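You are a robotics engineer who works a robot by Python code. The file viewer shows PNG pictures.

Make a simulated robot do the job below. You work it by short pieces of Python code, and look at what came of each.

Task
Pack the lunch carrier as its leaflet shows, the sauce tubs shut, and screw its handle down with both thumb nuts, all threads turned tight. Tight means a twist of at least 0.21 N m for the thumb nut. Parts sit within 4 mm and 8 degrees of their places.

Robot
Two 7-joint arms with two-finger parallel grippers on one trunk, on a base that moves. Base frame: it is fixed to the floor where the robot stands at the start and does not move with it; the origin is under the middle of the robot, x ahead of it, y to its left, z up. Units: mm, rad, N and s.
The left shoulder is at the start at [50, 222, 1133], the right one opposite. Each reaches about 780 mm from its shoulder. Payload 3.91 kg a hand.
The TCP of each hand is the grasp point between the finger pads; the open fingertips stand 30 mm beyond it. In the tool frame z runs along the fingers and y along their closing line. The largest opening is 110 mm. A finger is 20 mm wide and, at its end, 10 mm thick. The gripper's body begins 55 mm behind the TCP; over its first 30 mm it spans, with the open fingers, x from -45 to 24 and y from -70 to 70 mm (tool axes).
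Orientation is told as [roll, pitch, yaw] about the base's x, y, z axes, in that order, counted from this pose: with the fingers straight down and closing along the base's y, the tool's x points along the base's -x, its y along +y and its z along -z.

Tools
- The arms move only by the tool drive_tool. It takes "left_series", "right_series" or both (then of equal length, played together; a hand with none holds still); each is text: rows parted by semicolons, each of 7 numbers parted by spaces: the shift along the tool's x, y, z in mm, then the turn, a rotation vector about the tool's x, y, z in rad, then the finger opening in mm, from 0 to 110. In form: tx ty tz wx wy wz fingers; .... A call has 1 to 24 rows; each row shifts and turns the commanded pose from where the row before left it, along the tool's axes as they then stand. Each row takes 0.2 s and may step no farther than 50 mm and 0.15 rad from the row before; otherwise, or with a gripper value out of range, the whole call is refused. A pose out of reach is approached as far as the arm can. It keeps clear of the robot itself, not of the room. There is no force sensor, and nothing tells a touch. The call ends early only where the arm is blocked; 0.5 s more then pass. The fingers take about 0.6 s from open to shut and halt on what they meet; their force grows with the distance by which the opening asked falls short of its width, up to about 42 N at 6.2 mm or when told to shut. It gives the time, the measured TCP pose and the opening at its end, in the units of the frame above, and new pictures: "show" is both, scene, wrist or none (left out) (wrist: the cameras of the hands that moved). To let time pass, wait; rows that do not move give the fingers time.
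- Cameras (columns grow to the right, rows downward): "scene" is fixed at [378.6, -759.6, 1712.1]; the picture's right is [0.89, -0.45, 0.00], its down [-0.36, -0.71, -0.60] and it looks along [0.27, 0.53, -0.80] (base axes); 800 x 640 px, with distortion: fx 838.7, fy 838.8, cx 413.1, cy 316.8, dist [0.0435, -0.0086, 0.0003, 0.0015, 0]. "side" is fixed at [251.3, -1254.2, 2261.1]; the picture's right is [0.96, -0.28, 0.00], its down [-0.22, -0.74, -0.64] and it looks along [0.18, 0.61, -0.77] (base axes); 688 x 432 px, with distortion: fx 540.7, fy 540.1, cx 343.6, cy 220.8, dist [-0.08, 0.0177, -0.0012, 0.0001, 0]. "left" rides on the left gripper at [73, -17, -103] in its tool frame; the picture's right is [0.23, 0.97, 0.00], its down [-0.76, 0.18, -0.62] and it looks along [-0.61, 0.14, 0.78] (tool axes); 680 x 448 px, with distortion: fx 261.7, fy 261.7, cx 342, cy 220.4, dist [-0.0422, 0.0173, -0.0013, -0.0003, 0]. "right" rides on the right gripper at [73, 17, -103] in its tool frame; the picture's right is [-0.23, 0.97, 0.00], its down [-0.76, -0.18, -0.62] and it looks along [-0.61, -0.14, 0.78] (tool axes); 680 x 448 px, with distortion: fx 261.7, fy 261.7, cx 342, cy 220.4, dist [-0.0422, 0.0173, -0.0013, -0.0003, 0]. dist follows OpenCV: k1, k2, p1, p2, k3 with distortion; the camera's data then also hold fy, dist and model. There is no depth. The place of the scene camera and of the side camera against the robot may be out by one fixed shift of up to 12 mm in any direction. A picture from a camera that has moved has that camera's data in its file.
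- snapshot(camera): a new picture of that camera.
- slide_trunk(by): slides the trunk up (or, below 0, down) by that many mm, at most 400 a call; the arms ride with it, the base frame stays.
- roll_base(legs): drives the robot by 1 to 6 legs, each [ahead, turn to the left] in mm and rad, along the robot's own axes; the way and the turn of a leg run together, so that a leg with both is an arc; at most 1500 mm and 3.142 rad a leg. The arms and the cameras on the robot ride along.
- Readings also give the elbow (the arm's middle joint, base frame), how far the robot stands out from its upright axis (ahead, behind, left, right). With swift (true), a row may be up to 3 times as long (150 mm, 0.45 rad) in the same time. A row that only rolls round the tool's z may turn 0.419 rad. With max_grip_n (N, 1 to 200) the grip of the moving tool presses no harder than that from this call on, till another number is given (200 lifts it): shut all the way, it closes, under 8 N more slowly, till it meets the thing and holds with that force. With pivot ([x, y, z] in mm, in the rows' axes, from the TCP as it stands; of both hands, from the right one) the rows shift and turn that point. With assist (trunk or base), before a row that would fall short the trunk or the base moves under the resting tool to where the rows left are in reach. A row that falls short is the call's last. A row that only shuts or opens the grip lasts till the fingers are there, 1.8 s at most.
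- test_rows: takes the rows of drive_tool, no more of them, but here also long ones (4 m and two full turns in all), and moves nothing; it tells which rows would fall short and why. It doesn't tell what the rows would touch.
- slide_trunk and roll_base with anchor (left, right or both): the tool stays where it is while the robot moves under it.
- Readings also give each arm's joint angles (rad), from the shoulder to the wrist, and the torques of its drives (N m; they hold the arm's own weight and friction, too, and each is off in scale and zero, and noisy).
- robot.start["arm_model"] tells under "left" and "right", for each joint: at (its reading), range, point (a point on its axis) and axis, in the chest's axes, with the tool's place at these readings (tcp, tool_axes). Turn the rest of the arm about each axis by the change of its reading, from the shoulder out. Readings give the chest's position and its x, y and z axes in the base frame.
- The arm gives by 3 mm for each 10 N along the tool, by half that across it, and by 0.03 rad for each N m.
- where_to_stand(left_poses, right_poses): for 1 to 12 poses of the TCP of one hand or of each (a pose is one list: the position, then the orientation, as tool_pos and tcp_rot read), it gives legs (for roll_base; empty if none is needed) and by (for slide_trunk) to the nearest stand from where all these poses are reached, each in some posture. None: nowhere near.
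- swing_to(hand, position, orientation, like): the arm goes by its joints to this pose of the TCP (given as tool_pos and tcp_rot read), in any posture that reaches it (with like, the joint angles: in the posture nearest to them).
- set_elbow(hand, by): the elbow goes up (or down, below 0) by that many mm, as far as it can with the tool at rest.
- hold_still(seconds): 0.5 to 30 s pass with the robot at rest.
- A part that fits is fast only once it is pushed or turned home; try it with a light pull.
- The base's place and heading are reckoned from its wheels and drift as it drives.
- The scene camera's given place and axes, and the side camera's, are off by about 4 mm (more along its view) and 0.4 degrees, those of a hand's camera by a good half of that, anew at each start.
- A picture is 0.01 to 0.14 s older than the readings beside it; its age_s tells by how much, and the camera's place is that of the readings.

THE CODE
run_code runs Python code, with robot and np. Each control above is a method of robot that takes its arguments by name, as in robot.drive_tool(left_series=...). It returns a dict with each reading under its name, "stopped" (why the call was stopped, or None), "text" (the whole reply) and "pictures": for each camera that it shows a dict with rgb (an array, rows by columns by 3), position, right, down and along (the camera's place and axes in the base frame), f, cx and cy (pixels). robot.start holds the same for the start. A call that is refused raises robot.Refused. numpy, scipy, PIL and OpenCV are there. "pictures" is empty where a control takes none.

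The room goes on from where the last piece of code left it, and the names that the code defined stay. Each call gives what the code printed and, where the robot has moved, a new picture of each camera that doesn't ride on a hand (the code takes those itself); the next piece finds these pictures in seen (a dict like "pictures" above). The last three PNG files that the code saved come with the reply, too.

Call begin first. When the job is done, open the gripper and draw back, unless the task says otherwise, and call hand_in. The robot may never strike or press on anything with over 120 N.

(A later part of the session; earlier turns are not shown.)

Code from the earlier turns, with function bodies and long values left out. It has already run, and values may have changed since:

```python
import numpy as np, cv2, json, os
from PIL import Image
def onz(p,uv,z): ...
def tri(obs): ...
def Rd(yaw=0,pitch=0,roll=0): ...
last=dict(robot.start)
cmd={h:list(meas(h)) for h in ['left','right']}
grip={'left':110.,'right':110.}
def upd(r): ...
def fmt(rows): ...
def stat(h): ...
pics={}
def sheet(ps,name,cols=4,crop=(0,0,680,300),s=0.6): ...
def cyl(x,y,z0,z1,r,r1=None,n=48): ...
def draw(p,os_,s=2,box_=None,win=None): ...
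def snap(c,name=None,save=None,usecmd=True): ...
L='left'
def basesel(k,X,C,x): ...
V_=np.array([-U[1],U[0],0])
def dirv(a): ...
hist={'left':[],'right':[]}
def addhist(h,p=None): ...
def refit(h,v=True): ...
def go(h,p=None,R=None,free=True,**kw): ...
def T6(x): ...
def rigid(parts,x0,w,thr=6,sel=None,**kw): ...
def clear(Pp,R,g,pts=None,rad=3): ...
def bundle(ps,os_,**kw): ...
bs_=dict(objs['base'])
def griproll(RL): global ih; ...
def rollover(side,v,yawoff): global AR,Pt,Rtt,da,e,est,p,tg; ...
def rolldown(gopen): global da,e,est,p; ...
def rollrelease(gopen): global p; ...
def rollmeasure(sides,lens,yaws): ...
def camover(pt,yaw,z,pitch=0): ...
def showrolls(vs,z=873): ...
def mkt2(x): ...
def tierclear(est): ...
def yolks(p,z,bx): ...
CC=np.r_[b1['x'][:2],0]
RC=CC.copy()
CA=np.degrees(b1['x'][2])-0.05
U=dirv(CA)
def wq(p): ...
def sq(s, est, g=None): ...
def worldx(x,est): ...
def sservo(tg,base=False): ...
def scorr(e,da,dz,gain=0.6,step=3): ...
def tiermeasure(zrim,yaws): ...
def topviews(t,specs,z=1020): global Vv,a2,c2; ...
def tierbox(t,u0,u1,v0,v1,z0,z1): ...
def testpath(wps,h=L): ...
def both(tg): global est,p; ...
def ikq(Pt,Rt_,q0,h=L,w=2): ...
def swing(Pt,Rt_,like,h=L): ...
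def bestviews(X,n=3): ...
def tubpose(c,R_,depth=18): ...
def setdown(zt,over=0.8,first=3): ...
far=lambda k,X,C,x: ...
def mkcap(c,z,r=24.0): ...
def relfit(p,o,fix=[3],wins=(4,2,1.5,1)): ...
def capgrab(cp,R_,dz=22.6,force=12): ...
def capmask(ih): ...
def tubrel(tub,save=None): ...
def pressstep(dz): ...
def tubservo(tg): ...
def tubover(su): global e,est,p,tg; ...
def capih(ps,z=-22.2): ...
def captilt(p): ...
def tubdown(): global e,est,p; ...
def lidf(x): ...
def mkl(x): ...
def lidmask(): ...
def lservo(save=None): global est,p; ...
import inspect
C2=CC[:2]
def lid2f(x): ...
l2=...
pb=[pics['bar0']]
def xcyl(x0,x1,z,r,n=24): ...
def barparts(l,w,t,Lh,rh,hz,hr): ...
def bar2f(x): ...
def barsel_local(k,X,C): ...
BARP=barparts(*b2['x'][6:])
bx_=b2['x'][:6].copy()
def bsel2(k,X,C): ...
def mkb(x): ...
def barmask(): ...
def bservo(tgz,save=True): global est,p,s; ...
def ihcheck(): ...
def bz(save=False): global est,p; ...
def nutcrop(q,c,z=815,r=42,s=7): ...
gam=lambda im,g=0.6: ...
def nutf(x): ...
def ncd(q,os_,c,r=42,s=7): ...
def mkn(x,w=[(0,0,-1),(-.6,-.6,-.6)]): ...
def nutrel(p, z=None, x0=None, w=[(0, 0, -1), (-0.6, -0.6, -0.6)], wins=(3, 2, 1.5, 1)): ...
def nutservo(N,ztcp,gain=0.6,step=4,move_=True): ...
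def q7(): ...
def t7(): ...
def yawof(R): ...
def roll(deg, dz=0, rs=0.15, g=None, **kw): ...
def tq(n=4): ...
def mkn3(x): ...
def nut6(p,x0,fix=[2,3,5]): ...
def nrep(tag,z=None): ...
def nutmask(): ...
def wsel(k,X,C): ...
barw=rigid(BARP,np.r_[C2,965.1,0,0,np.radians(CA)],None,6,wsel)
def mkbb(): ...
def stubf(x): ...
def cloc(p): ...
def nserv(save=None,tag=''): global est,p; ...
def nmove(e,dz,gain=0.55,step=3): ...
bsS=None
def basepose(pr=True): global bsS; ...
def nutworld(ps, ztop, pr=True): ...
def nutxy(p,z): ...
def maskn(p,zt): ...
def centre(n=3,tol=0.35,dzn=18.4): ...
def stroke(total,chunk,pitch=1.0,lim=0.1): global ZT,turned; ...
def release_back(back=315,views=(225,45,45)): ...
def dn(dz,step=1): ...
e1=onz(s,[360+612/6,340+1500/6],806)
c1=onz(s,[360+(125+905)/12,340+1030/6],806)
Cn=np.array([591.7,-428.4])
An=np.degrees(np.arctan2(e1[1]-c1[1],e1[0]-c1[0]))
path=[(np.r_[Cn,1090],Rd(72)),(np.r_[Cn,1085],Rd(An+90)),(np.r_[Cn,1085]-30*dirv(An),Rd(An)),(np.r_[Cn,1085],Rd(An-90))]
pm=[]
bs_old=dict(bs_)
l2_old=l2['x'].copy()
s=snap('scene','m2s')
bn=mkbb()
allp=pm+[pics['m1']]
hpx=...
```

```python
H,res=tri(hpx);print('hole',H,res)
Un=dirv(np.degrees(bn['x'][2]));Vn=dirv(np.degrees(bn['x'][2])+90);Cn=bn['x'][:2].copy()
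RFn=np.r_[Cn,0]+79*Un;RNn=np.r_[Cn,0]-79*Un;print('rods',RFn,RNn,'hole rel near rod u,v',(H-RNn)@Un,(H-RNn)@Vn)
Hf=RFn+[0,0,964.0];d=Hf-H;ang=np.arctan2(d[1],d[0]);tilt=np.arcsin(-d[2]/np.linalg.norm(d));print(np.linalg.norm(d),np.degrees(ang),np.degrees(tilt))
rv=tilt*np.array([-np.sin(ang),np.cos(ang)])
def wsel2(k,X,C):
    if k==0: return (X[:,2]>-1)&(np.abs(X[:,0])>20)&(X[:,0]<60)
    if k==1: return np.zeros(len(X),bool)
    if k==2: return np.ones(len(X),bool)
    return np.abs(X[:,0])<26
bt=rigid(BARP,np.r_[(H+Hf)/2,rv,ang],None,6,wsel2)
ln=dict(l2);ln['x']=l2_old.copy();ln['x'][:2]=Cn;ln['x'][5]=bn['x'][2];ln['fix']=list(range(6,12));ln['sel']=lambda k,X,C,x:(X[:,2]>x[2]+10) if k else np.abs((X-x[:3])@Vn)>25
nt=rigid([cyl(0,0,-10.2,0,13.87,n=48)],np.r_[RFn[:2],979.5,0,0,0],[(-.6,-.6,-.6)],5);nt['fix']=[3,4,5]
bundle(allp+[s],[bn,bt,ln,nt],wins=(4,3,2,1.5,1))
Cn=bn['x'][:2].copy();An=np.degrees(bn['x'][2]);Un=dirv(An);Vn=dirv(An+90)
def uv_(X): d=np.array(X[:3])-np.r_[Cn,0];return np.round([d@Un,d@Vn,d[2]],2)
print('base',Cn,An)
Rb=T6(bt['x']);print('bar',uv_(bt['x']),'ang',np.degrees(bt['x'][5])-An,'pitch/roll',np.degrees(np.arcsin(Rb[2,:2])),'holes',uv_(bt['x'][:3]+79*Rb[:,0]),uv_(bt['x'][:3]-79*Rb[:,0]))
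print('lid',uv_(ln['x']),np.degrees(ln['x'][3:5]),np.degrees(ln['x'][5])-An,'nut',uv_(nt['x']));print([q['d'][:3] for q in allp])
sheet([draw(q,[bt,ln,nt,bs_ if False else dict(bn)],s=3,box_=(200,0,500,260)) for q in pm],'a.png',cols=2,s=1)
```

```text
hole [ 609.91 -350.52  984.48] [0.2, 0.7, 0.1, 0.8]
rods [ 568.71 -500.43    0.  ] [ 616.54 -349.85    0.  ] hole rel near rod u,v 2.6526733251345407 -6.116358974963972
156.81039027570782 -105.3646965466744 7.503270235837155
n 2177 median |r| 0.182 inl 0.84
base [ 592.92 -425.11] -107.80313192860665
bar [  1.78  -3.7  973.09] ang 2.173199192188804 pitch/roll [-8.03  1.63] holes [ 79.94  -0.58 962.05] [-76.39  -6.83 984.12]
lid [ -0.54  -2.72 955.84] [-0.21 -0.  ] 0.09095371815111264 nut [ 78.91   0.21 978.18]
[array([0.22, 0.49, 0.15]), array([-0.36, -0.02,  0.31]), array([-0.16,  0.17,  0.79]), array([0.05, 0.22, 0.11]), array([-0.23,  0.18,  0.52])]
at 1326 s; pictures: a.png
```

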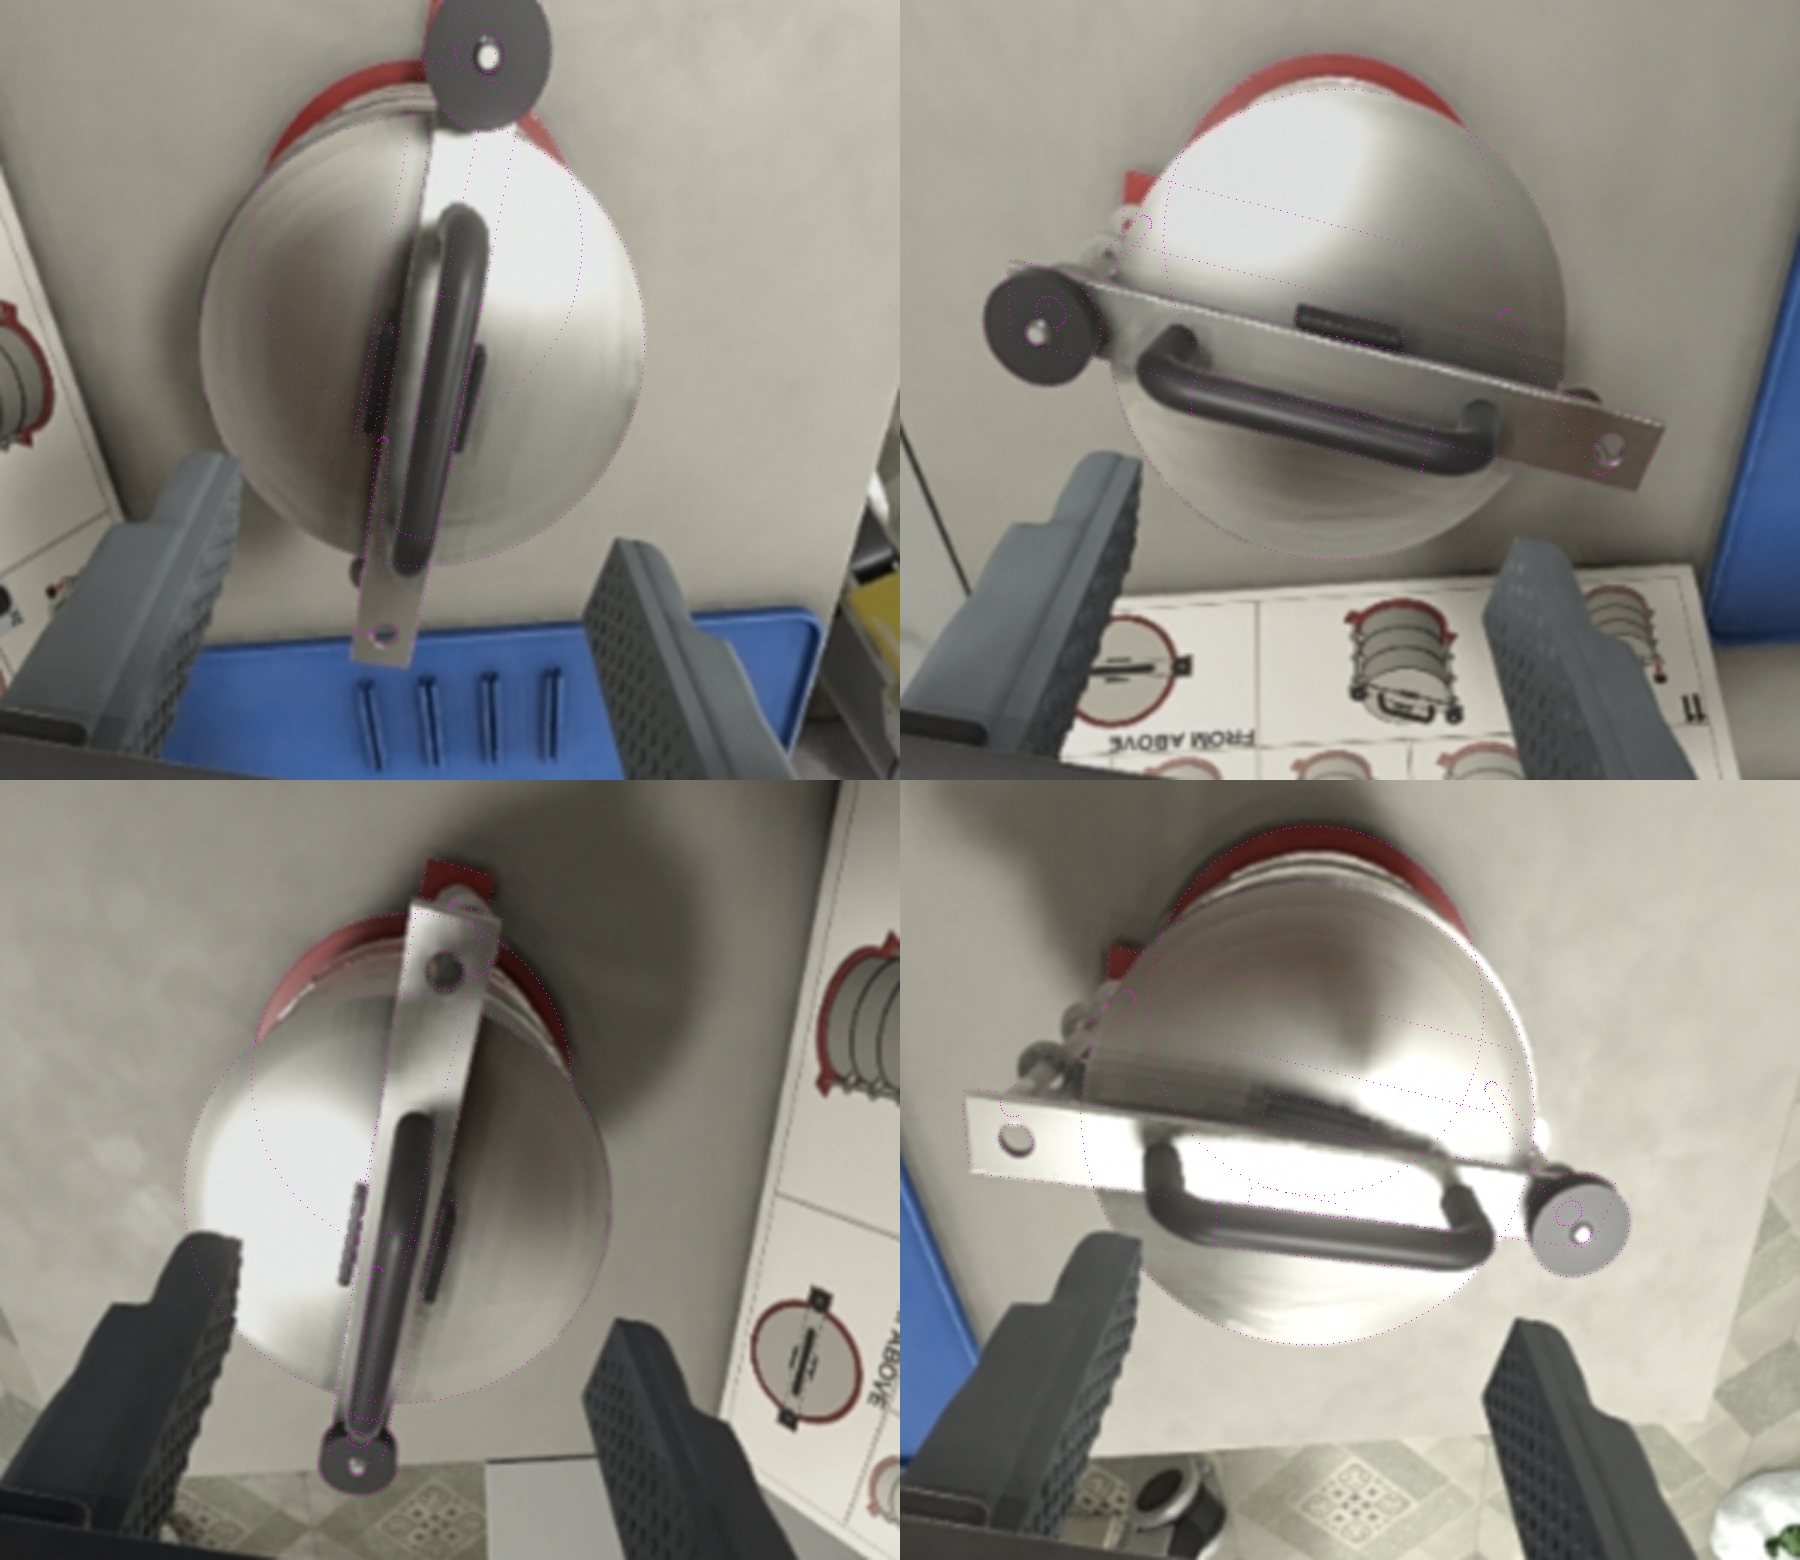

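```python
import linecache, re
cells={k:''.join(v[2]) for k,v in linecache.cache.items() if re.fullmatch(r'code\d+',k) and len(v)>2}
ks=sorted(cells,key=lambda k:int(k[4:]))
for k in ks:
    t=cells[k].strip()
    if int(k[4:])>=28 and int(k[4:])<172: print(k,len(t),'|',t[:75].replace('\n',' / '))
```

```text
code84 21 | RL=85.15 / griproll(RL)
code85 183 | _ihcheck=ihcheck / def ihcheck(p,ih): /     try: _ihcheck(p,ih) /     except Exce
code86 274 | for z in (25,12,5,2.2): /     dz=e[2]-z /     sgo(cmd[L][0]-0.5*e*[1,1,0]-[0,0,
code87 368 | sgo(cmd[L][0]-0.4*e*[1,1,0]-[0,0,2.2],free=False,quiet=True,step=3) / p,est,e
code88 301 | sgo(cmd[L][0]+[0,0,10],free=False,quiet=True,step=3);ps=[snap(L)];print(las
code89 158 | print(inspect.getsource(ortho));print(inspect.getsource(campose));print(ins
code90 906 | a2=np.degrees(t2['x'][5]);c2=np.r_[t2['x'][:2],0] / vs=[] / def camover(pt,yaw,
code91 373 | print(inspect.getsource(handservo));print(inspect.getsource(handcorr));prin
code92 208 | p,e,r=handservo(Ph,Rh,t2);ps=[] / for z in (22,8,0): /     handcorr(e,r,z-e[2],
code93 394 | Vv=dirv(a2+90) / down(0.8) / setgrip(L,81.0,max_grip_n=2.5);upd(robot.hold_stil
code94 679 | setgrip(L,86.5,max_grip_n=2.5) / sgo(cmd[L][0]-5.2*Vv,free=False,quiet=True,s
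code95 621 | setgrip(L,84.5,max_grip_n=2.5);ps=[snap(L)] / down(-2.5,step=1.5);print(last[
code96 480 | p=snap(L,'hang');s=snap('scene','hang_s');sd=snap('side','hang_d') / print(la
code97 413 | for f in ['basef','basesel','mkt','tsel','rigid','T6','inhand','ihworld','o
code98 975 | p=pics['hang'];s=pics['hang_s'] / tab=onz(s,[310+868/5,320+1087/5],806);print
code99 924 | bs_old=dict(bs_);bs_old['x']=bs_['x'].copy();t1_old=t1['x'].copy();t2_old=t
code100 429 | print(inspect.getsource(eggf));print(inspect.getsource(eggpos)) / WV=[];SV=[]
code101 1147 | print(EX,inspect.getsource(_eggpos)) / s=SV[0] / b1=dict(bs_);b1['x']=bs_['x'].
code102 1455 | bs_['x']=b1['x'].copy();CC=np.r_[b1['x'][:2],0];RC=CC.copy();CA=np.degrees(
code103 1365 | def worldx(x,est): /     c,Rw=objworld(x,est);a=np.arctan2(Rw[1,0],Rw[0,0]);r
code104 125 | scorr(np.array([0.4,0.3,0]),0.23,-4.5,gain=0.6,step=1.5);e,da=sservo(tg,Tru
code105 281 | tg=np.r_[RC[:2],906.5];e=e+[0,0,982+12.2-906.5] / print(clear(cmd[L][0]-[0,0,
code106 130 | for i in range(3): /     scorr(e*0,0,-1.3,step=1.5);e,da=sservo(tg) /     hz=me
code107 372 | go(L,cmd[L][0]+[0,0,1.5],free=False,quiet=True) / setgrip(L,88.5,max_grip_n=2
code108 924 | down(-40,step=6) / s=snap('scene');o=mkt([CC[0],CC[1],906.5,0,0,np.radians(CA
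code109 490 | def topviews(t,specs,z=1020): /     global a2,c2,Vv /     a2=np.degrees(t['x'][
code110 740 | Rh=Rd(a2-90);Ph=c2-0.2*dirv(a2)+13.0*Vv+[0,0,t2['x'][2]+0.9] / sgo(np.r_[Ph[:
code111 472 | sgo(cmd[L][0]+3.6*Vv+[0,0,0.6],free=False,quiet=True,step=1.2) / p=snap(L);es
code112 700 | down(-40,step=8) / p=snap(L);est=locate(p,t2);print(est[0]-cmd[L][0]);assert 
code113 534 | Rh=Rd(a2);Ph=c2-1.5*dirv(a2)-1.3*Vv+[0,0,t2['x'][2]-6] / setgrip(L,88,max_gri
code114 334 | sgo(cmd[L][0]+1.0*Vv,free=False,quiet=True,step=1.0) / sgo(cmd[L][0]-2.3*Vv,f
code115 757 | Rh=Rd(a2-90);Ph=c2-14.0*Vv+[0,0,t2['x'][2]+1.0] / sgo(np.r_[Ph[:2],1020],Rh,q
code116 839 | print(inspect.getsource(divcheck));print(inspect.getsource(topline)) / vs=[] / 
code117 220 | print(inspect.getsource(ik));print(inspect.getsource(test));print(inspect.g
code118 417 | np.set_printoptions(precision=2,suppress=True,linewidth=160) / T=objs['T1']['
code119 536 | def testpath(wps,h=L): /     rows=[];p0,R0=cmd[h] /     for p1,R1 in wps: /      
code120 358 | for ga in (245,260,320,335,350): /     G_=np.r_[T[:2],0]+64*dirv(ga) /     for 
code121 532 | ga=la+210;gy=ga+90-360;G=np.r_[T[:2],0]+64*dirv(ga);print(G,gy) / go(L,[620,-
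code122 329 | G=np.r_[o['x'][:2],0]+64*dirv(ga) / for z in (895,875,858): /     go(L,G+[0,0,z
code123 521 | go(L,cmd[L][0]+[1.2,-0.8,-0.5],free=False,quiet=True) / setgrip(L,0,max_grip_
code124 361 | tg=RC+[0.3,0,982+12.2] / Pt,Rtt=toolfor(ih['x'],tg,CA,True);print(Pt,np.degre
code125 276 | def both(tg): /     global p,est /     p,est,e1,d1=tservo(tg,refs);e2,d2=sservo
code126 113 | for i in range(2): /     scorr(e*0,0,-5,step=1.5);e,da=both(tg);assert tchk(p
code127 262 | tg=np.r_[t2['x'][:2]*0.5+RC[:2]*0.5,t2['x'][2]+48];e,da=both(tg) / print(clea
code128 528 | go(L,cmd[L][0]+[0,0,1.8],free=False,quiet=True) / setgrip(L,20) / go(L,cmd[L][0
code129 587 | sgo(CC+[0,0,1040],quiet=True,g=16) / go(L,[650,-100,1020],Rd(-90));print(last
code130 410 | def swing(Pt,Rt_,like,h=L): /     r_=upd(robot.swing_to(hand=h,position=[floa
code131 166 | go(L,[600,-120,960],Rd(-90,3),quiet=True) / go(L,[560,-135,920],Rd(-90,6),qui
code132 120 | A3=np.degrees(t3['x'][5])-90 / go(L,[600,-150,1000],free=False,quiet=True) / di
code133 14 | divdown(t3,A3)
code134 215 | divcheck(t3,A3) / print([k for k in pics.keys()]);print(inspect.getsource(lre
code135 185 | print(Lw,Lh) / ims=[] / for n in ('lf1','lf2','lf3','lf4'): /     ims.append(lrec
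code136 1018 | Image.fromarray(np.hstack([lrect(pics[n],256,115,170,95,5.6) for n in('lf1'
code137 654 | print(objs['red'],objs['brown']) / Rr=Rd(-140,28) / def tubpose(c,R_,depth=18):
code138 485 | for z in (810,815,820): print(z,onz(p,[200+560/5,60+455/5],z),onz(p,[200+44
code139 260 | setgrip(L,37,max_grip_n=6);upd(robot.hold_still(seconds=0.8));print(last['l
code140 781 | zpick=ps[0]['est'][0][2];print(zpick) / off=tubpose([0,0],Rr,21.5)*[1,1,0] / go
code141 527 | Rb=Rd(0,35);Pg=tubpose(objs['brown']['x'],Rb,20) / print(testpath([([680,60,9
code142 646 | Pg=tubpose(o['x'],Rb,20)+(cmd[L][0]-p['est'][0]) / go(L,Pg+[0,0,20],Rb,step=1
code143 661 | Rb2=Rd(-140,35);off=tubpose([0,0],Rb2,20)*[1,1,0] / print(testpath([([560,140
code144 744 | vs=[] / for P_,yaw in (([745,-55,880],-180),([745,-55,875],-90),([745,-95,870
code145 598 | c1=objs['cap1']['x'];print(objs['cap1']) / print(testpath([([600,-120,930],Rd
code146 850 | def relfit(p,o,fix=[3],wins=(4,2,1.5,1)): /     q=dict(o);q['x']=o['x'].copy(
code147 1202 | def capih(ps): /     o=rigid([circ((0,0,0),23.9,64)],[0,0,-22.6,0,0,0],None,8
code148 526 | go(L,cmd[L][0]-e*[1,1,0]+[0,-12,-3],step=8,free=False,quiet=True) / p,e=tubre
code149 611 | setgrip(L,40,max_grip_n=20) / def pressstep(dz): /     go(L,cmd[L][0]-[0,0,dz],
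code150 404 | ps=[snap(L)];ss=[snap('scene')] / go(L,cmd[L][0]+[0,0,5+3],step=2,free=False,
code151 966 | ih['x'][:3]+=[0.4,0,-0.6] / a3=np.degrees(t3['x'][5]);c3=np.r_[t3['x'][:2],0]
code152 822 | def tubdown(): /     global p,est,e /     for z in (15,4,0.8,-1.0): /         sgo
code153 436 | sgo(cmd[L][0]+[0,0,30],quiet=True) / go(L,[640,-150,1000],Rd(-90),g=62,quiet=
code154 505 | go(L,[600,-120,930],Rd(-90),quiet=True) / go(L,[480,-100,875],Rd(-90),step=25
code155 990 | go(L,[500,-110,885],step=15,free=False,quiet=True);i1=snap(L) / go(L,[660,-90
code156 500 | go(L,cmd[L][0]+[0,0,5],step=2,free=False,quiet=True) / go(L,cmd[L][0]+[0,-36,
code157 567 | go(L,cmd[L][0]-e*[1,1,0]+[0,-12,-0.5],step=8,free=False,quiet=True) / p,e=tub
code158 459 | ps=[snap(L)];ss=[] / go(L,cmd[L][0]+[0.4,1.4,0],step=1,free=False,quiet=True)
code159 651 | def captilt(p): /     o=rigid([cyl(0,0,-8.6,-0.3,23.9,n=64)],ih['x'],(1,0,-1)
code160 558 | setgrip(L,40,max_grip_n=20) / go(L,cmd[L][0]-[0,0,1.6],step=1.5,free=False,qu
code161 86 | ih=capih([ps[2]],-22.0) / tubover(1);print(last['left_joint angles'],last['le
code162 1056 | def tubdown(): /     global p,est,e /     for z in (15,4,0.8,-1.0): /         sgo
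code163 388 | sgo(CC+[0,0,1030],Rd(-170),quiet=True) / go(L,[640,-100,980],Rd(-120),quiet=T
code164 800 | def lidf(x): /     cx,cy,z,a,R_,l,s_,t_,h_=x;Rz=Rot.from_euler('z',a).as_matr
code165 967 | Pl[2]=lo['x'][2]+lo['x'][8]-10.5+30 / for z in (8,0): /     err=est[0]-Pl;go(L,
code166 676 | i0=snap(L) / go(L,cmd[L][0]+[0,0,60],step=8,free=False,quiet=True);i1=snap(L)
code167 1271 | tg=np.r_[t3['x'][:2]*0.75+CC[:2]*0.25,t3['x'][2]+1.0] / def lidmask(): return
code168 263 | for z in (5,3,1,-1,-2.5): /     scorr(e*0,0,z-e[2],step=1.5);e,da=lservo(z<=1
code169 321 | import inspect / for f in (down,setgrip,go,send,meas,snap,bundle,locate,relfi
code170 488 | down(-2,step=1) / setgrip(L,36,max_grip_n=200);setgrip(L,46) / p=snap(L,'lidrel
code171 239 | for f in (mkl,barf,camover,rodview,sgo,clear,setdown,move,hullsamples,colle
at 1326 s; pictures: none, as the robot has not moved
```

```python
def setcarrier(x):
    global CC,RC,CA,U,V_,C2,bsS
    bs_['x']=np.array(x,float).copy();CC=np.r_[x[:2],0];RC=CC.copy();CA=np.degrees(x[2]);U=dirv(CA);V_=dirv(CA+90);C2=CC[:2];bsS=None
setcarrier(bn['x']);l2['x']=ln['x'].copy();barw=bt;ROD=nt['x'][:2].copy();ZT=978.2
# surface points of the bar (plate top and handle tube) in the bar frame
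hp=[(sg*37.5,z) for sg in(1,-1) for z in np.arange(0,24,2.)]+[(sg*(26+11.5*np.cos(a)),23.8+11.5*np.sin(a)) for sg in(1,-1) for a in np.linspace(0,np.pi/2,10)]+[(x,35.3) for x in np.arange(-26,27,2.)]
HPTS=np.array([[x,0,z] for x,z in hp]);PPTS=np.array([[x,y,0] for x in np.arange(-91,92,2.) for y in(-10,-5,0,5,10)])
def barclear(P_,R_,g,bx=None):
    bx=barw['x'] if bx is None else bx;Rb=T6(bx)
    return clear(P_,R_,g,HPTS@Rb.T+bx[:3],5.1)[1],clear(P_,R_,g,PPTS@Rb.T+bx[:3],0)[1]
ho=dict(x=[0],f=lambda x:[ (np.array([[1,0,0],[-1,0,0],[0,1,0],[0,-1,0],[0,0,1],[0,0,-1],[.7,0,.7],[-.7,0,.7],[.7,0,-.7],[-.7,0,-.7],[0,.7,.7],[0,-.7,.7],[0,.7,-.7],[0,-.7,-.7]])*5.1+h)@T6(bt['x']).T+bt['x'][:3] for h in HPTS[::3]])
Image.fromarray(draw(pm[3],[ho],s=6,box_=(200,80,470,200))).save('a.png')
for g,z in ((25.3,999.5),(33,999.5),(35,999),(33,1015)):
    r_=np.array([barclear(np.r_[ROD,z],Rd(y),g) for y in range(-270,-90,5)]);print(g,z,r_.min(0),[barclear(np.r_[ROD,z],Rd(y),g) for y in(-245,70)])
path=[(np.r_[ROD,1075],Rd(-200)),(np.r_[ROD,1075],Rd(-245)),(np.r_[ROD,1000],Rd(-245)),(np.r_[ROD,1000],Rd(-140)),(np.r_[ROD,1000],Rd(-35)),(np.r_[ROD,1000],Rd(70))]
print(testpath(path))
```

```text
25.3 999.5 [1.5 3.3] [(np.float64(13.8), np.float64(3.5)), (np.float64(21.3), np.float64(5.2))]
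33 999.5 [-1.   2.8] [(np.float64(13.8), np.float64(3.5)), (np.float64(21.3), np.float64(5.5))]
35 999 [-1.5  2.2] [(np.float64(13.8), np.float64(3.0)), (np.float64(21.3), np.float64(5.5))]
33 1015 [ 1.5 15.7] [(np.float64(13.8), np.float64(16.5)), (np.float64(21.3), np.float64(18.8))]
every row is in reach
at 1326 s; pictures: scene, side, a.png
```

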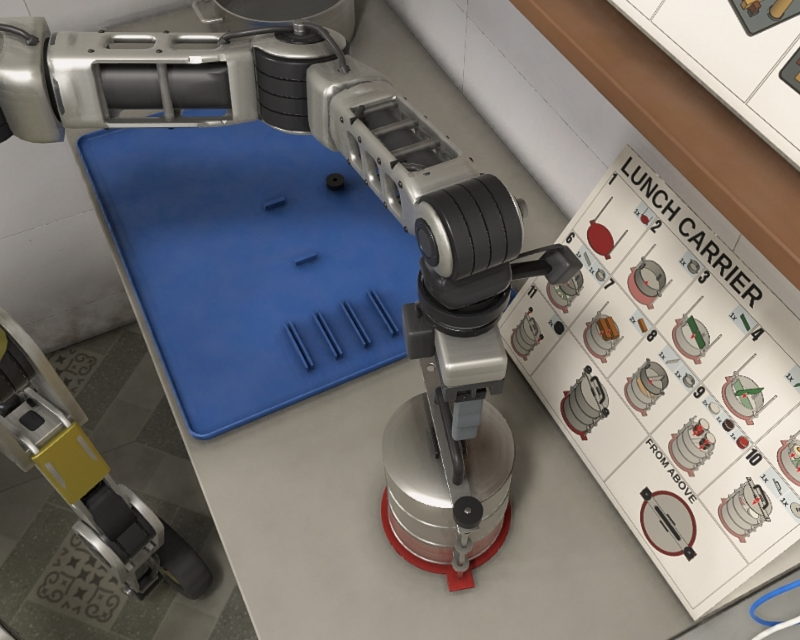

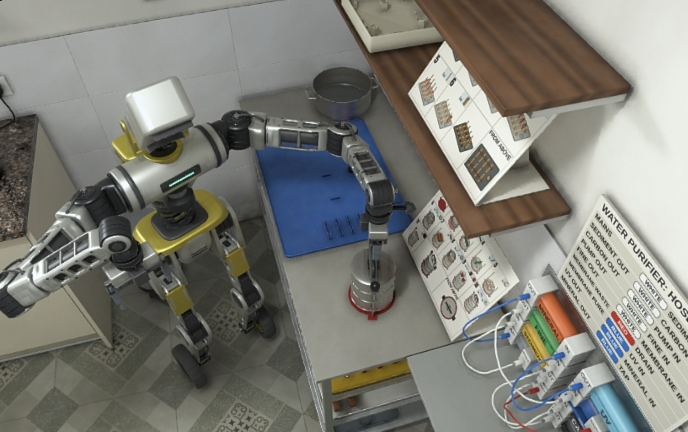

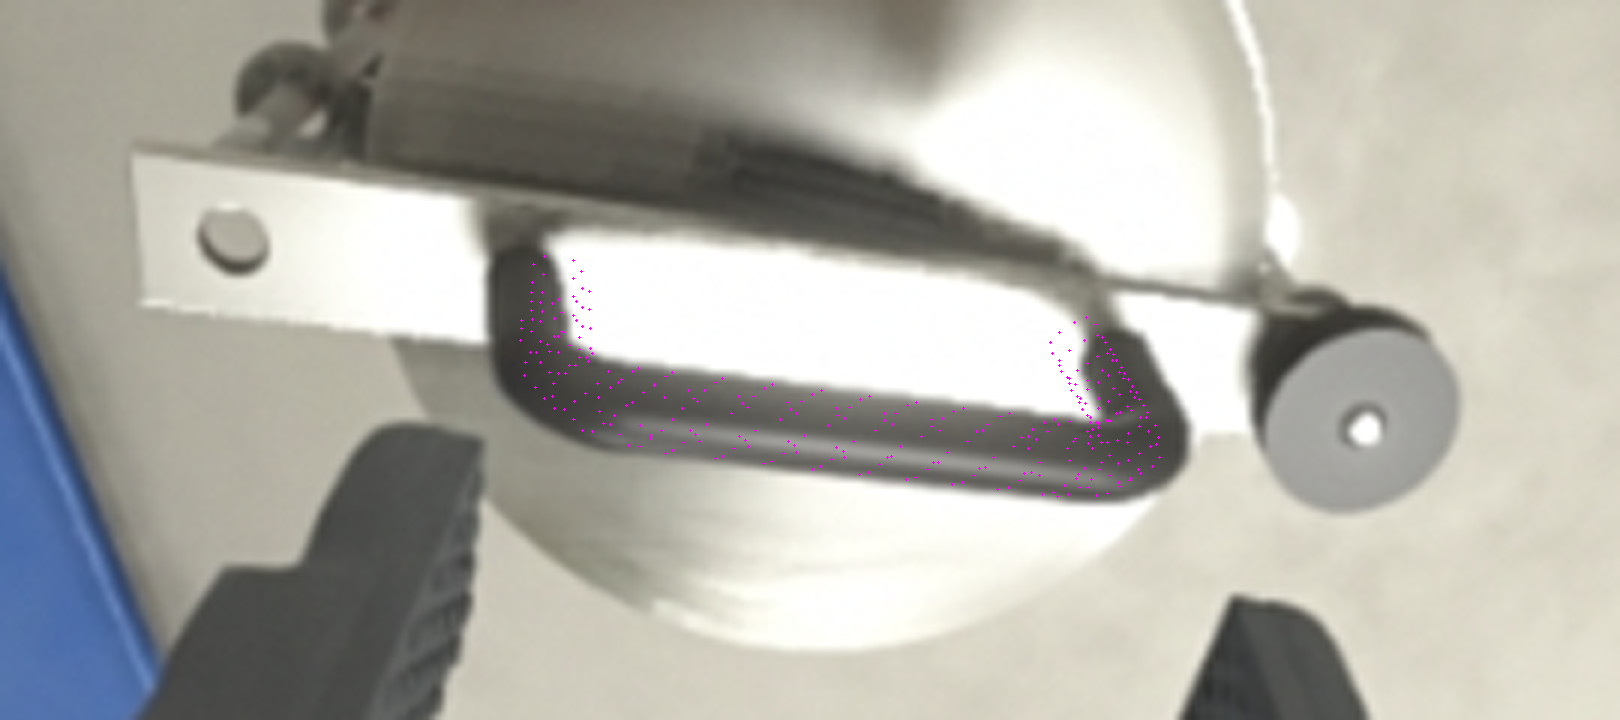

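```python
from scipy.spatial.transform import Rotation as Rot
gi=np.arange(80)+0.5;ph=np.arccos(1-2*gi/80);th_=np.pi*(1+5**0.5)*gi;SPH=np.c_[np.cos(th_)*np.sin(ph),np.sin(th_)*np.sin(ph),np.cos(ph)]*1.02
def hline(xu,rb,hz=35.3,n=8,sgs=(1,-1)):
    return np.array([[sg*xu,0,z] for sg in sgs for z in np.linspace(0,hz-rb,10)]+[[sg*(xu-rb+rb*np.cos(a)),0,hz-rb+rb*np.sin(a)] for sg in sgs for a in np.linspace(0,np.pi/2,n)])
def hof(bx): 
    return lambda x:[((hline(x[0],x[1])[:,None,:]+5.1*SPH[None]).reshape(-1,3))@T6(bx).T+bx[:3]]
for ps_,bx in (([pb[2],pb[3]],bx_),([pm[1],pm[3]],bt['x'])):
    ho=dict(x=np.array([42.5,12.]),f=hof(bx),w=(-.6,-.6,-.6),thr=5,sel=lambda k,X,C,x,bx=bx:(((X-bx[:3])@T6(bx))[:,2]>6)&(np.abs(((X-bx[:3])@T6(bx))[:,0])>30))
    bundle(ps_,[ho],wins=(4,2,1.5,1),poses=False);print(ho['x'])
Image.fromarray(draw(pm[3],[ho],s=6,box_=(200,80,470,200))).save('a.png')
xu,rb_=ho['x'];HPTS=np.vstack([hline(xu,rb_,n=12),[[x,0,35.3] for x in np.arange(-30,31,2.)]])
flat=np.r_[C2,965.15,0,0,np.radians(CA)]
for nm,bx in (('tilted',bt['x']),('flat',flat)):
  for g,z in ((25.3,999.5),(25.3,1002),(31,999.5),(31,1002),(35,999),(31,1015),(31,1045)):
    r_=np.array([barclear(np.r_[ROD,z],Rd(CA+y),g,bx) for y in range(0,180,5)]);print(nm,g,z,r_.min(0),'handle by angle',r_[:19:1,0])
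```

```text
n 63 median |r| 0.411 inl 0.56
[41.01 13.03]
n 58 median |r| 0.146 inl 0.88
[41.12 12.91]
tilted 25.3 999.5 [-0.6  3.3] handle by angle [18.1 18.2 18.1 17.7 17.  16.2 15.1 13.7 12.1 10.4  8.4  6.3  4.   1.5 -0.6 -0.5  0.4  1.1  1.2]
tilted 25.3 1002 [-0.2  5.3] handle by angle [18.1 18.2 18.1 17.7 17.  16.2 15.1 13.7 12.1 10.4  8.4  6.3  4.   1.5 -0.1  0.2  1.   1.7  1.9]
tilted 31 999.5 [-2.3  2.9] handle by angle [18.1 18.2 18.1 17.7 17.  16.2 15.1 13.7 12.1 10.4  8.4  6.3  4.   1.5 -0.6 -2.3 -1.8 -1.2 -0.8]
tilted 31 1002 [-1.4  5.1] handle by angle [18.1 18.2 18.1 17.7 17.  16.2 15.1 13.7 12.1 10.4  8.4  6.3  4.   1.5 -0.4 -1.4 -0.9 -0.3  0.1]
tilted 35 999 [-3.   2.3] handle by angle [18.1 18.2 18.1 17.7 17.  16.2 15.1 13.7 12.1 10.4  8.4  6.3  4.   1.5 -1.1 -3.  -2.9 -2.8 -2.8]
tilted 31 1015 [-0.4 16. ] handle by angle [18.1 18.2 18.1 17.7 17.  16.2 15.1 13.7 12.1 10.4  8.4  6.3  4.   1.5 -0.4  0.7  1.6  2.2  2.6]
tilted 31 1045 [ 6.4 41.2] handle by angle [18.2 18.3 18.2 17.8 17.2 16.7 15.6 14.8 13.2 12.  10.7  9.2  7.7  6.4  6.8  7.7  7.7  8.1  8.5]
flat 25.3 999.5 [3.  4.4] handle by angle [22.7 22.6 22.1 21.5 20.5 19.2 17.7 16.  14.  11.8  9.3  6.7  4.2  3.   3.7  4.7  5.1  5.5  5.7]
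flat 25.3 1002 [3.8 6.9] handle by angle [22.7 22.6 22.1 21.5 20.5 19.2 17.7 16.  14.  11.8  9.3  6.7  4.6  3.8  4.3  5.3  5.7  5.9  6.1]
flat 31 999.5 [1.5 4.4] handle by angle [22.7 22.6 22.1 21.5 20.5 19.2 17.7 16.  14.  11.8  9.3  6.7  4.   1.6  1.5  2.5  3.2  3.2  3.2]
flat 31 1002 [2.1 6.9] handle by angle [22.7 22.6 22.1 21.5 20.5 19.2 17.7 16.  14.  11.8  9.3  6.7  4.   2.4  2.4  3.3  4.   4.   4. ]
flat 35 999 [0.3 3.9] handle by angle [22.7 22.6 22.1 21.5 20.5 19.2 17.7 16.  14.  11.8  9.3  6.7  4.   1.6  0.3  1.   1.2  1.7  1.9]
flat 31 1015 [ 3.6 19.9] handle by angle [22.7 22.6 22.1 21.5 20.5 19.2 17.7 16.  14.  11.8  9.3  6.7  4.   3.6  4.8  5.8  6.6  7.   7.2]
flat 31 1045 [10.1 49.9] handle by angle [22.7 22.6 22.3 21.6 20.6 19.7 18.7 17.  15.6 14.  12.6 11.1 10.1 10.6 11.5 11.6 12.4 12.6 12.6]
at 1326 s; pictures: a.png
```

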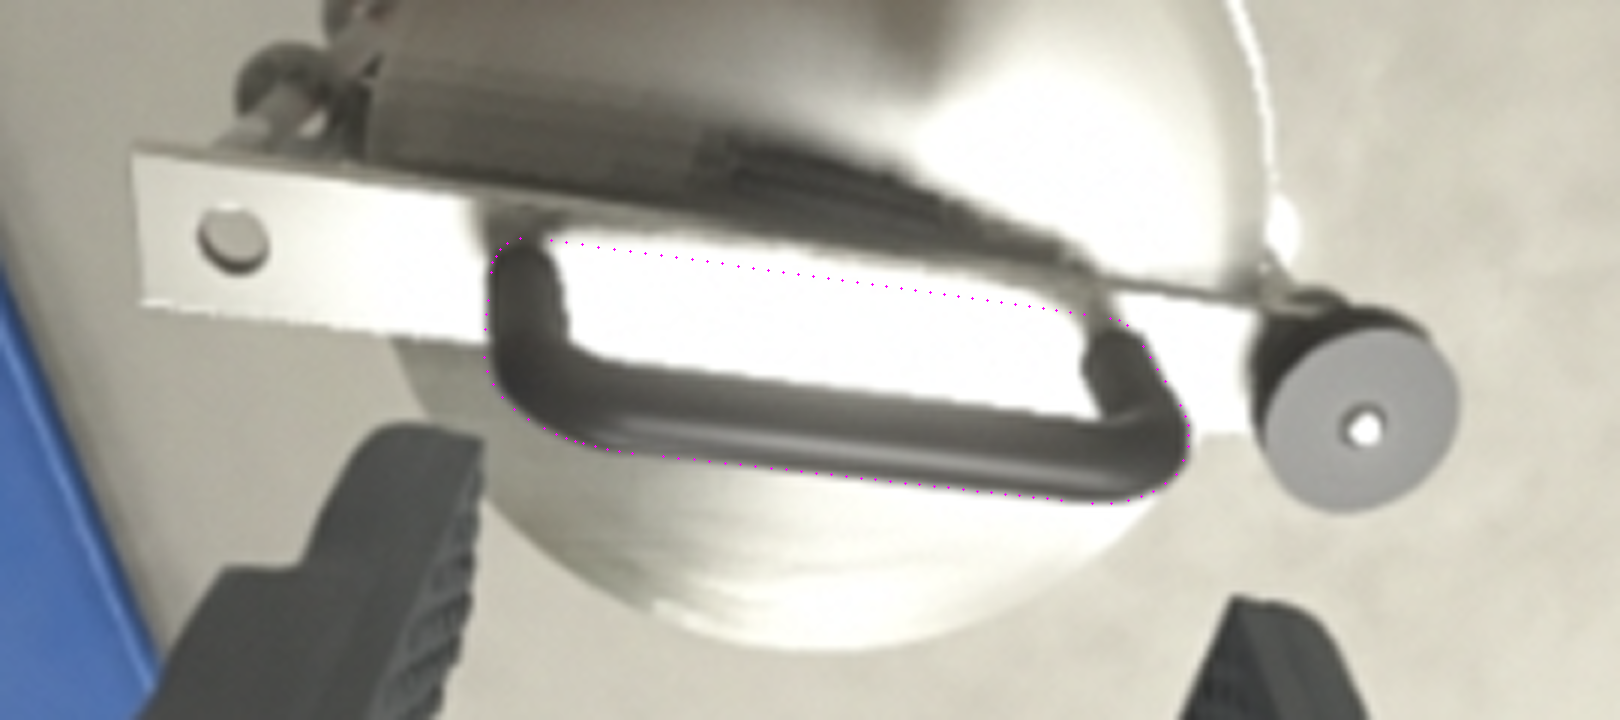

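```python
Y0=CA-45
path=[(np.r_[ROD,1080],Rd(-180)),(np.r_[ROD,1070],Rd(Y0+90))]
for P_,R_ in path: go(L,P_,R_,quiet=True,g=36)
go(L,np.r_[ROD,1030],quiet=True,step=10,free=False)
for z in (1014,1005):
    centre(n=1,dzn=1030-ZT if z==1014 else 1014-ZT);dn((1030 if z==1014 else 1014)-z,step=4)
centre(n=2,dzn=1005-ZT);dn(1005-999.6,step=2);centre(n=2,dzn=21.4)
p=snap(L);est=cloc(maskn(dict(p),ZT));print(est[0]-np.r_[ROD,0],est[0]-cmd[L][0],barclear(est[0],est[1],36));basepose()
Image.fromarray(cv2.resize(p['rgb'][0:290,180:520],None,fx=4,fy=4,interpolation=cv2.INTER_CUBIC)).save('a.png')
```

```text
nut in hand [ 0.68 -0.5 ] -51.29
   nut in hand [ 0.56 -0.01] -51.00
   nut in hand [ 0.63 -0.11] -35.99
   nut in hand [0.63 0.  ] -35.70
   nut in hand [ 0.11 -0.46] -26.95
   nut in hand [ 0.27 -0.27] -26.56
   nut in hand [-0.19  0.06] -20.97
[ -0.1   -0.11 999.18] [ 0.05  0.77 -0.54] (np.float64(10.4), np.float64(3.3))
   base shift [-0.25 -0.04  0.16]
at 1337 s; pictures: scene, side, a.png
```

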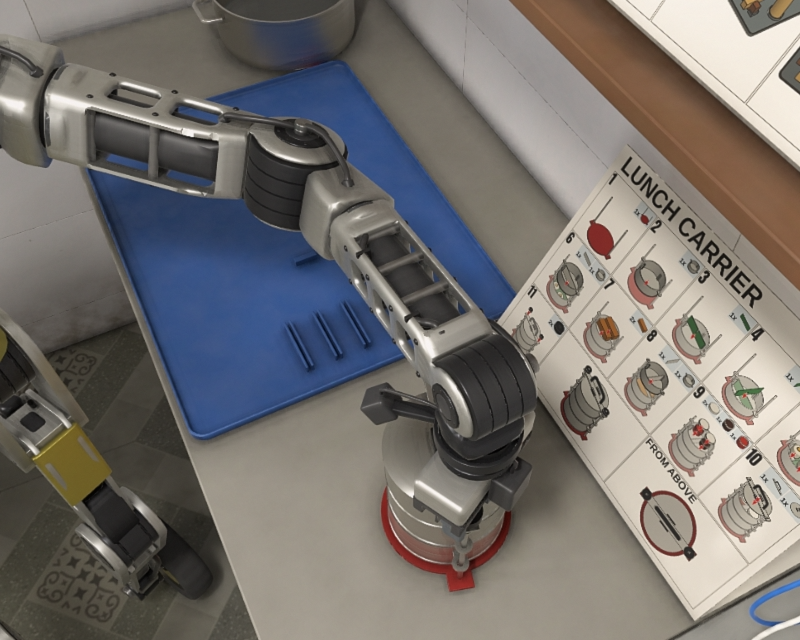

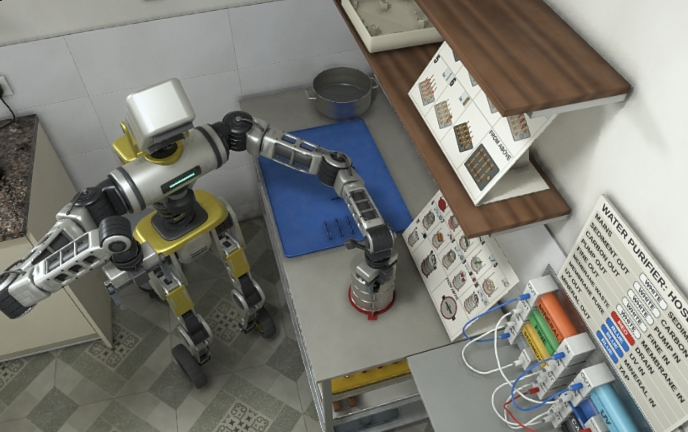

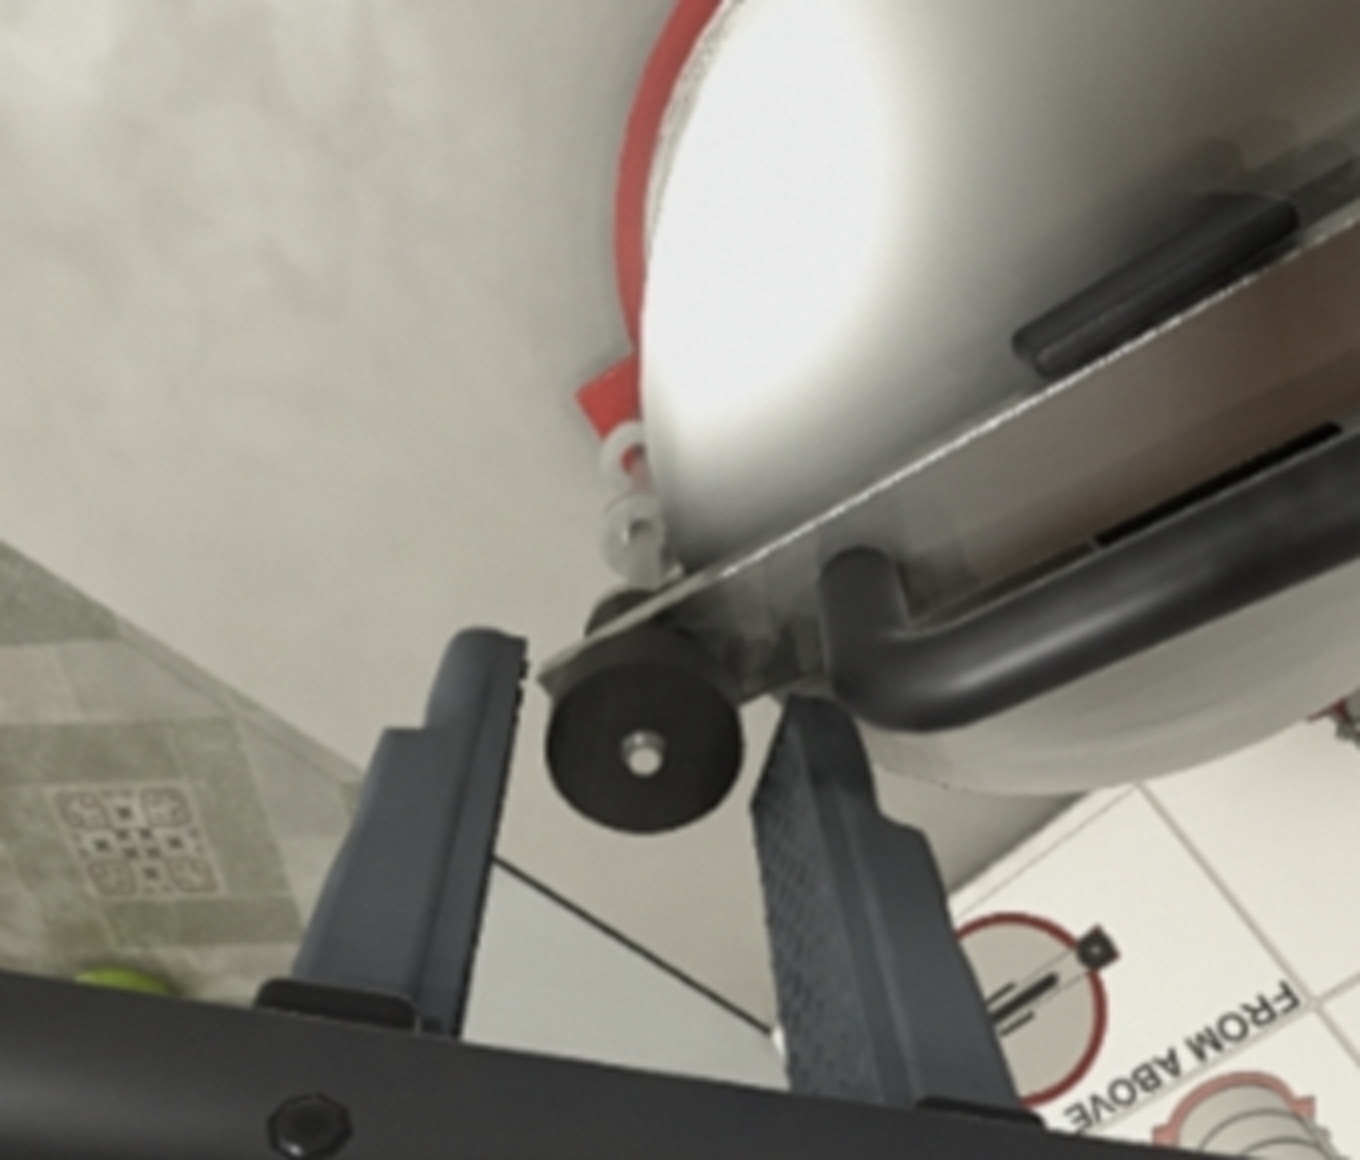

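```python
def qgrip(g,**kw):
    grip[L]=g;upd(robot.drive_tool(left_series=fmt([[0,0,0,0,0,0,g]]),**kw));return last['left_finger_gap']
b_ref=basepose()
def guard(tag=''):
    d=basepose(False)-b_ref
    if np.abs(d[:2]).max()>2 or abs(d[2])>2: raise RuntimeError('base moved %s %s'%(d,tag))
    return d
unt=0;acc=0
def unstroke(last_=False):
    global unt,ZT,acc
    roll(90,rs=0.25);guard('back')
    g=qgrip(0,max_grip_n=12);T=[]
    for d in (10,35,45):
        roll(-d,rs=0.12);T.append(t7())
        if abs(T[-1]+0.165)>0.25: raise RuntimeError(T)
    unt+=90;g2=last['left_finger_gap'];d=guard('turn')
    if ZT<984.9: ZT+=0.3125;acc+=0.3125
    if not last_:
        qgrip(34,max_grip_n=200)
        if acc>0.6: dn(-acc);acc=0
    print(unt,'gap',g,g2,'t7',T,'base',d)
for i in range(4): unstroke()
centre(n=1,dzn=21)
s=snap('scene');p=snap(L)
Image.fromarray(cv2.resize(s['rgb'][340:610,360:590],None,fx=5,fy=5,interpolation=cv2.INTER_CUBIC)).save('b.png')
Image.fromarray(cv2.resize(p['rgb'][0:290,180:580],None,fx=3,fy=3,interpolation=cv2.INTER_CUBIC)).save('a.png')
```

```text
base shift [-0.26 -0.04  0.16]
90 gap 27.1 27.1 t7 [-0.07, -0.11, -0.06] base [0.02 0.02 0.03]
180 gap 27.2 27.2 t7 [-0.1, -0.07, -0.07] base [ 0.   -0.04  0.06]
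270 gap 27.2 27.1 t7 [-0.07, -0.11, -0.08] base [ 0.01 -0.    0.06]
360 gap 27.2 27.2 t7 [-0.03, -0.08, -0.11] base [-0.02 -0.01  0.07]
   nut in hand [-0.4   0.49] -19.99
   nut in hand [-0.36  0.4 ] -21.10
at 1368 s; pictures: scene, side, b.png, a.png
```

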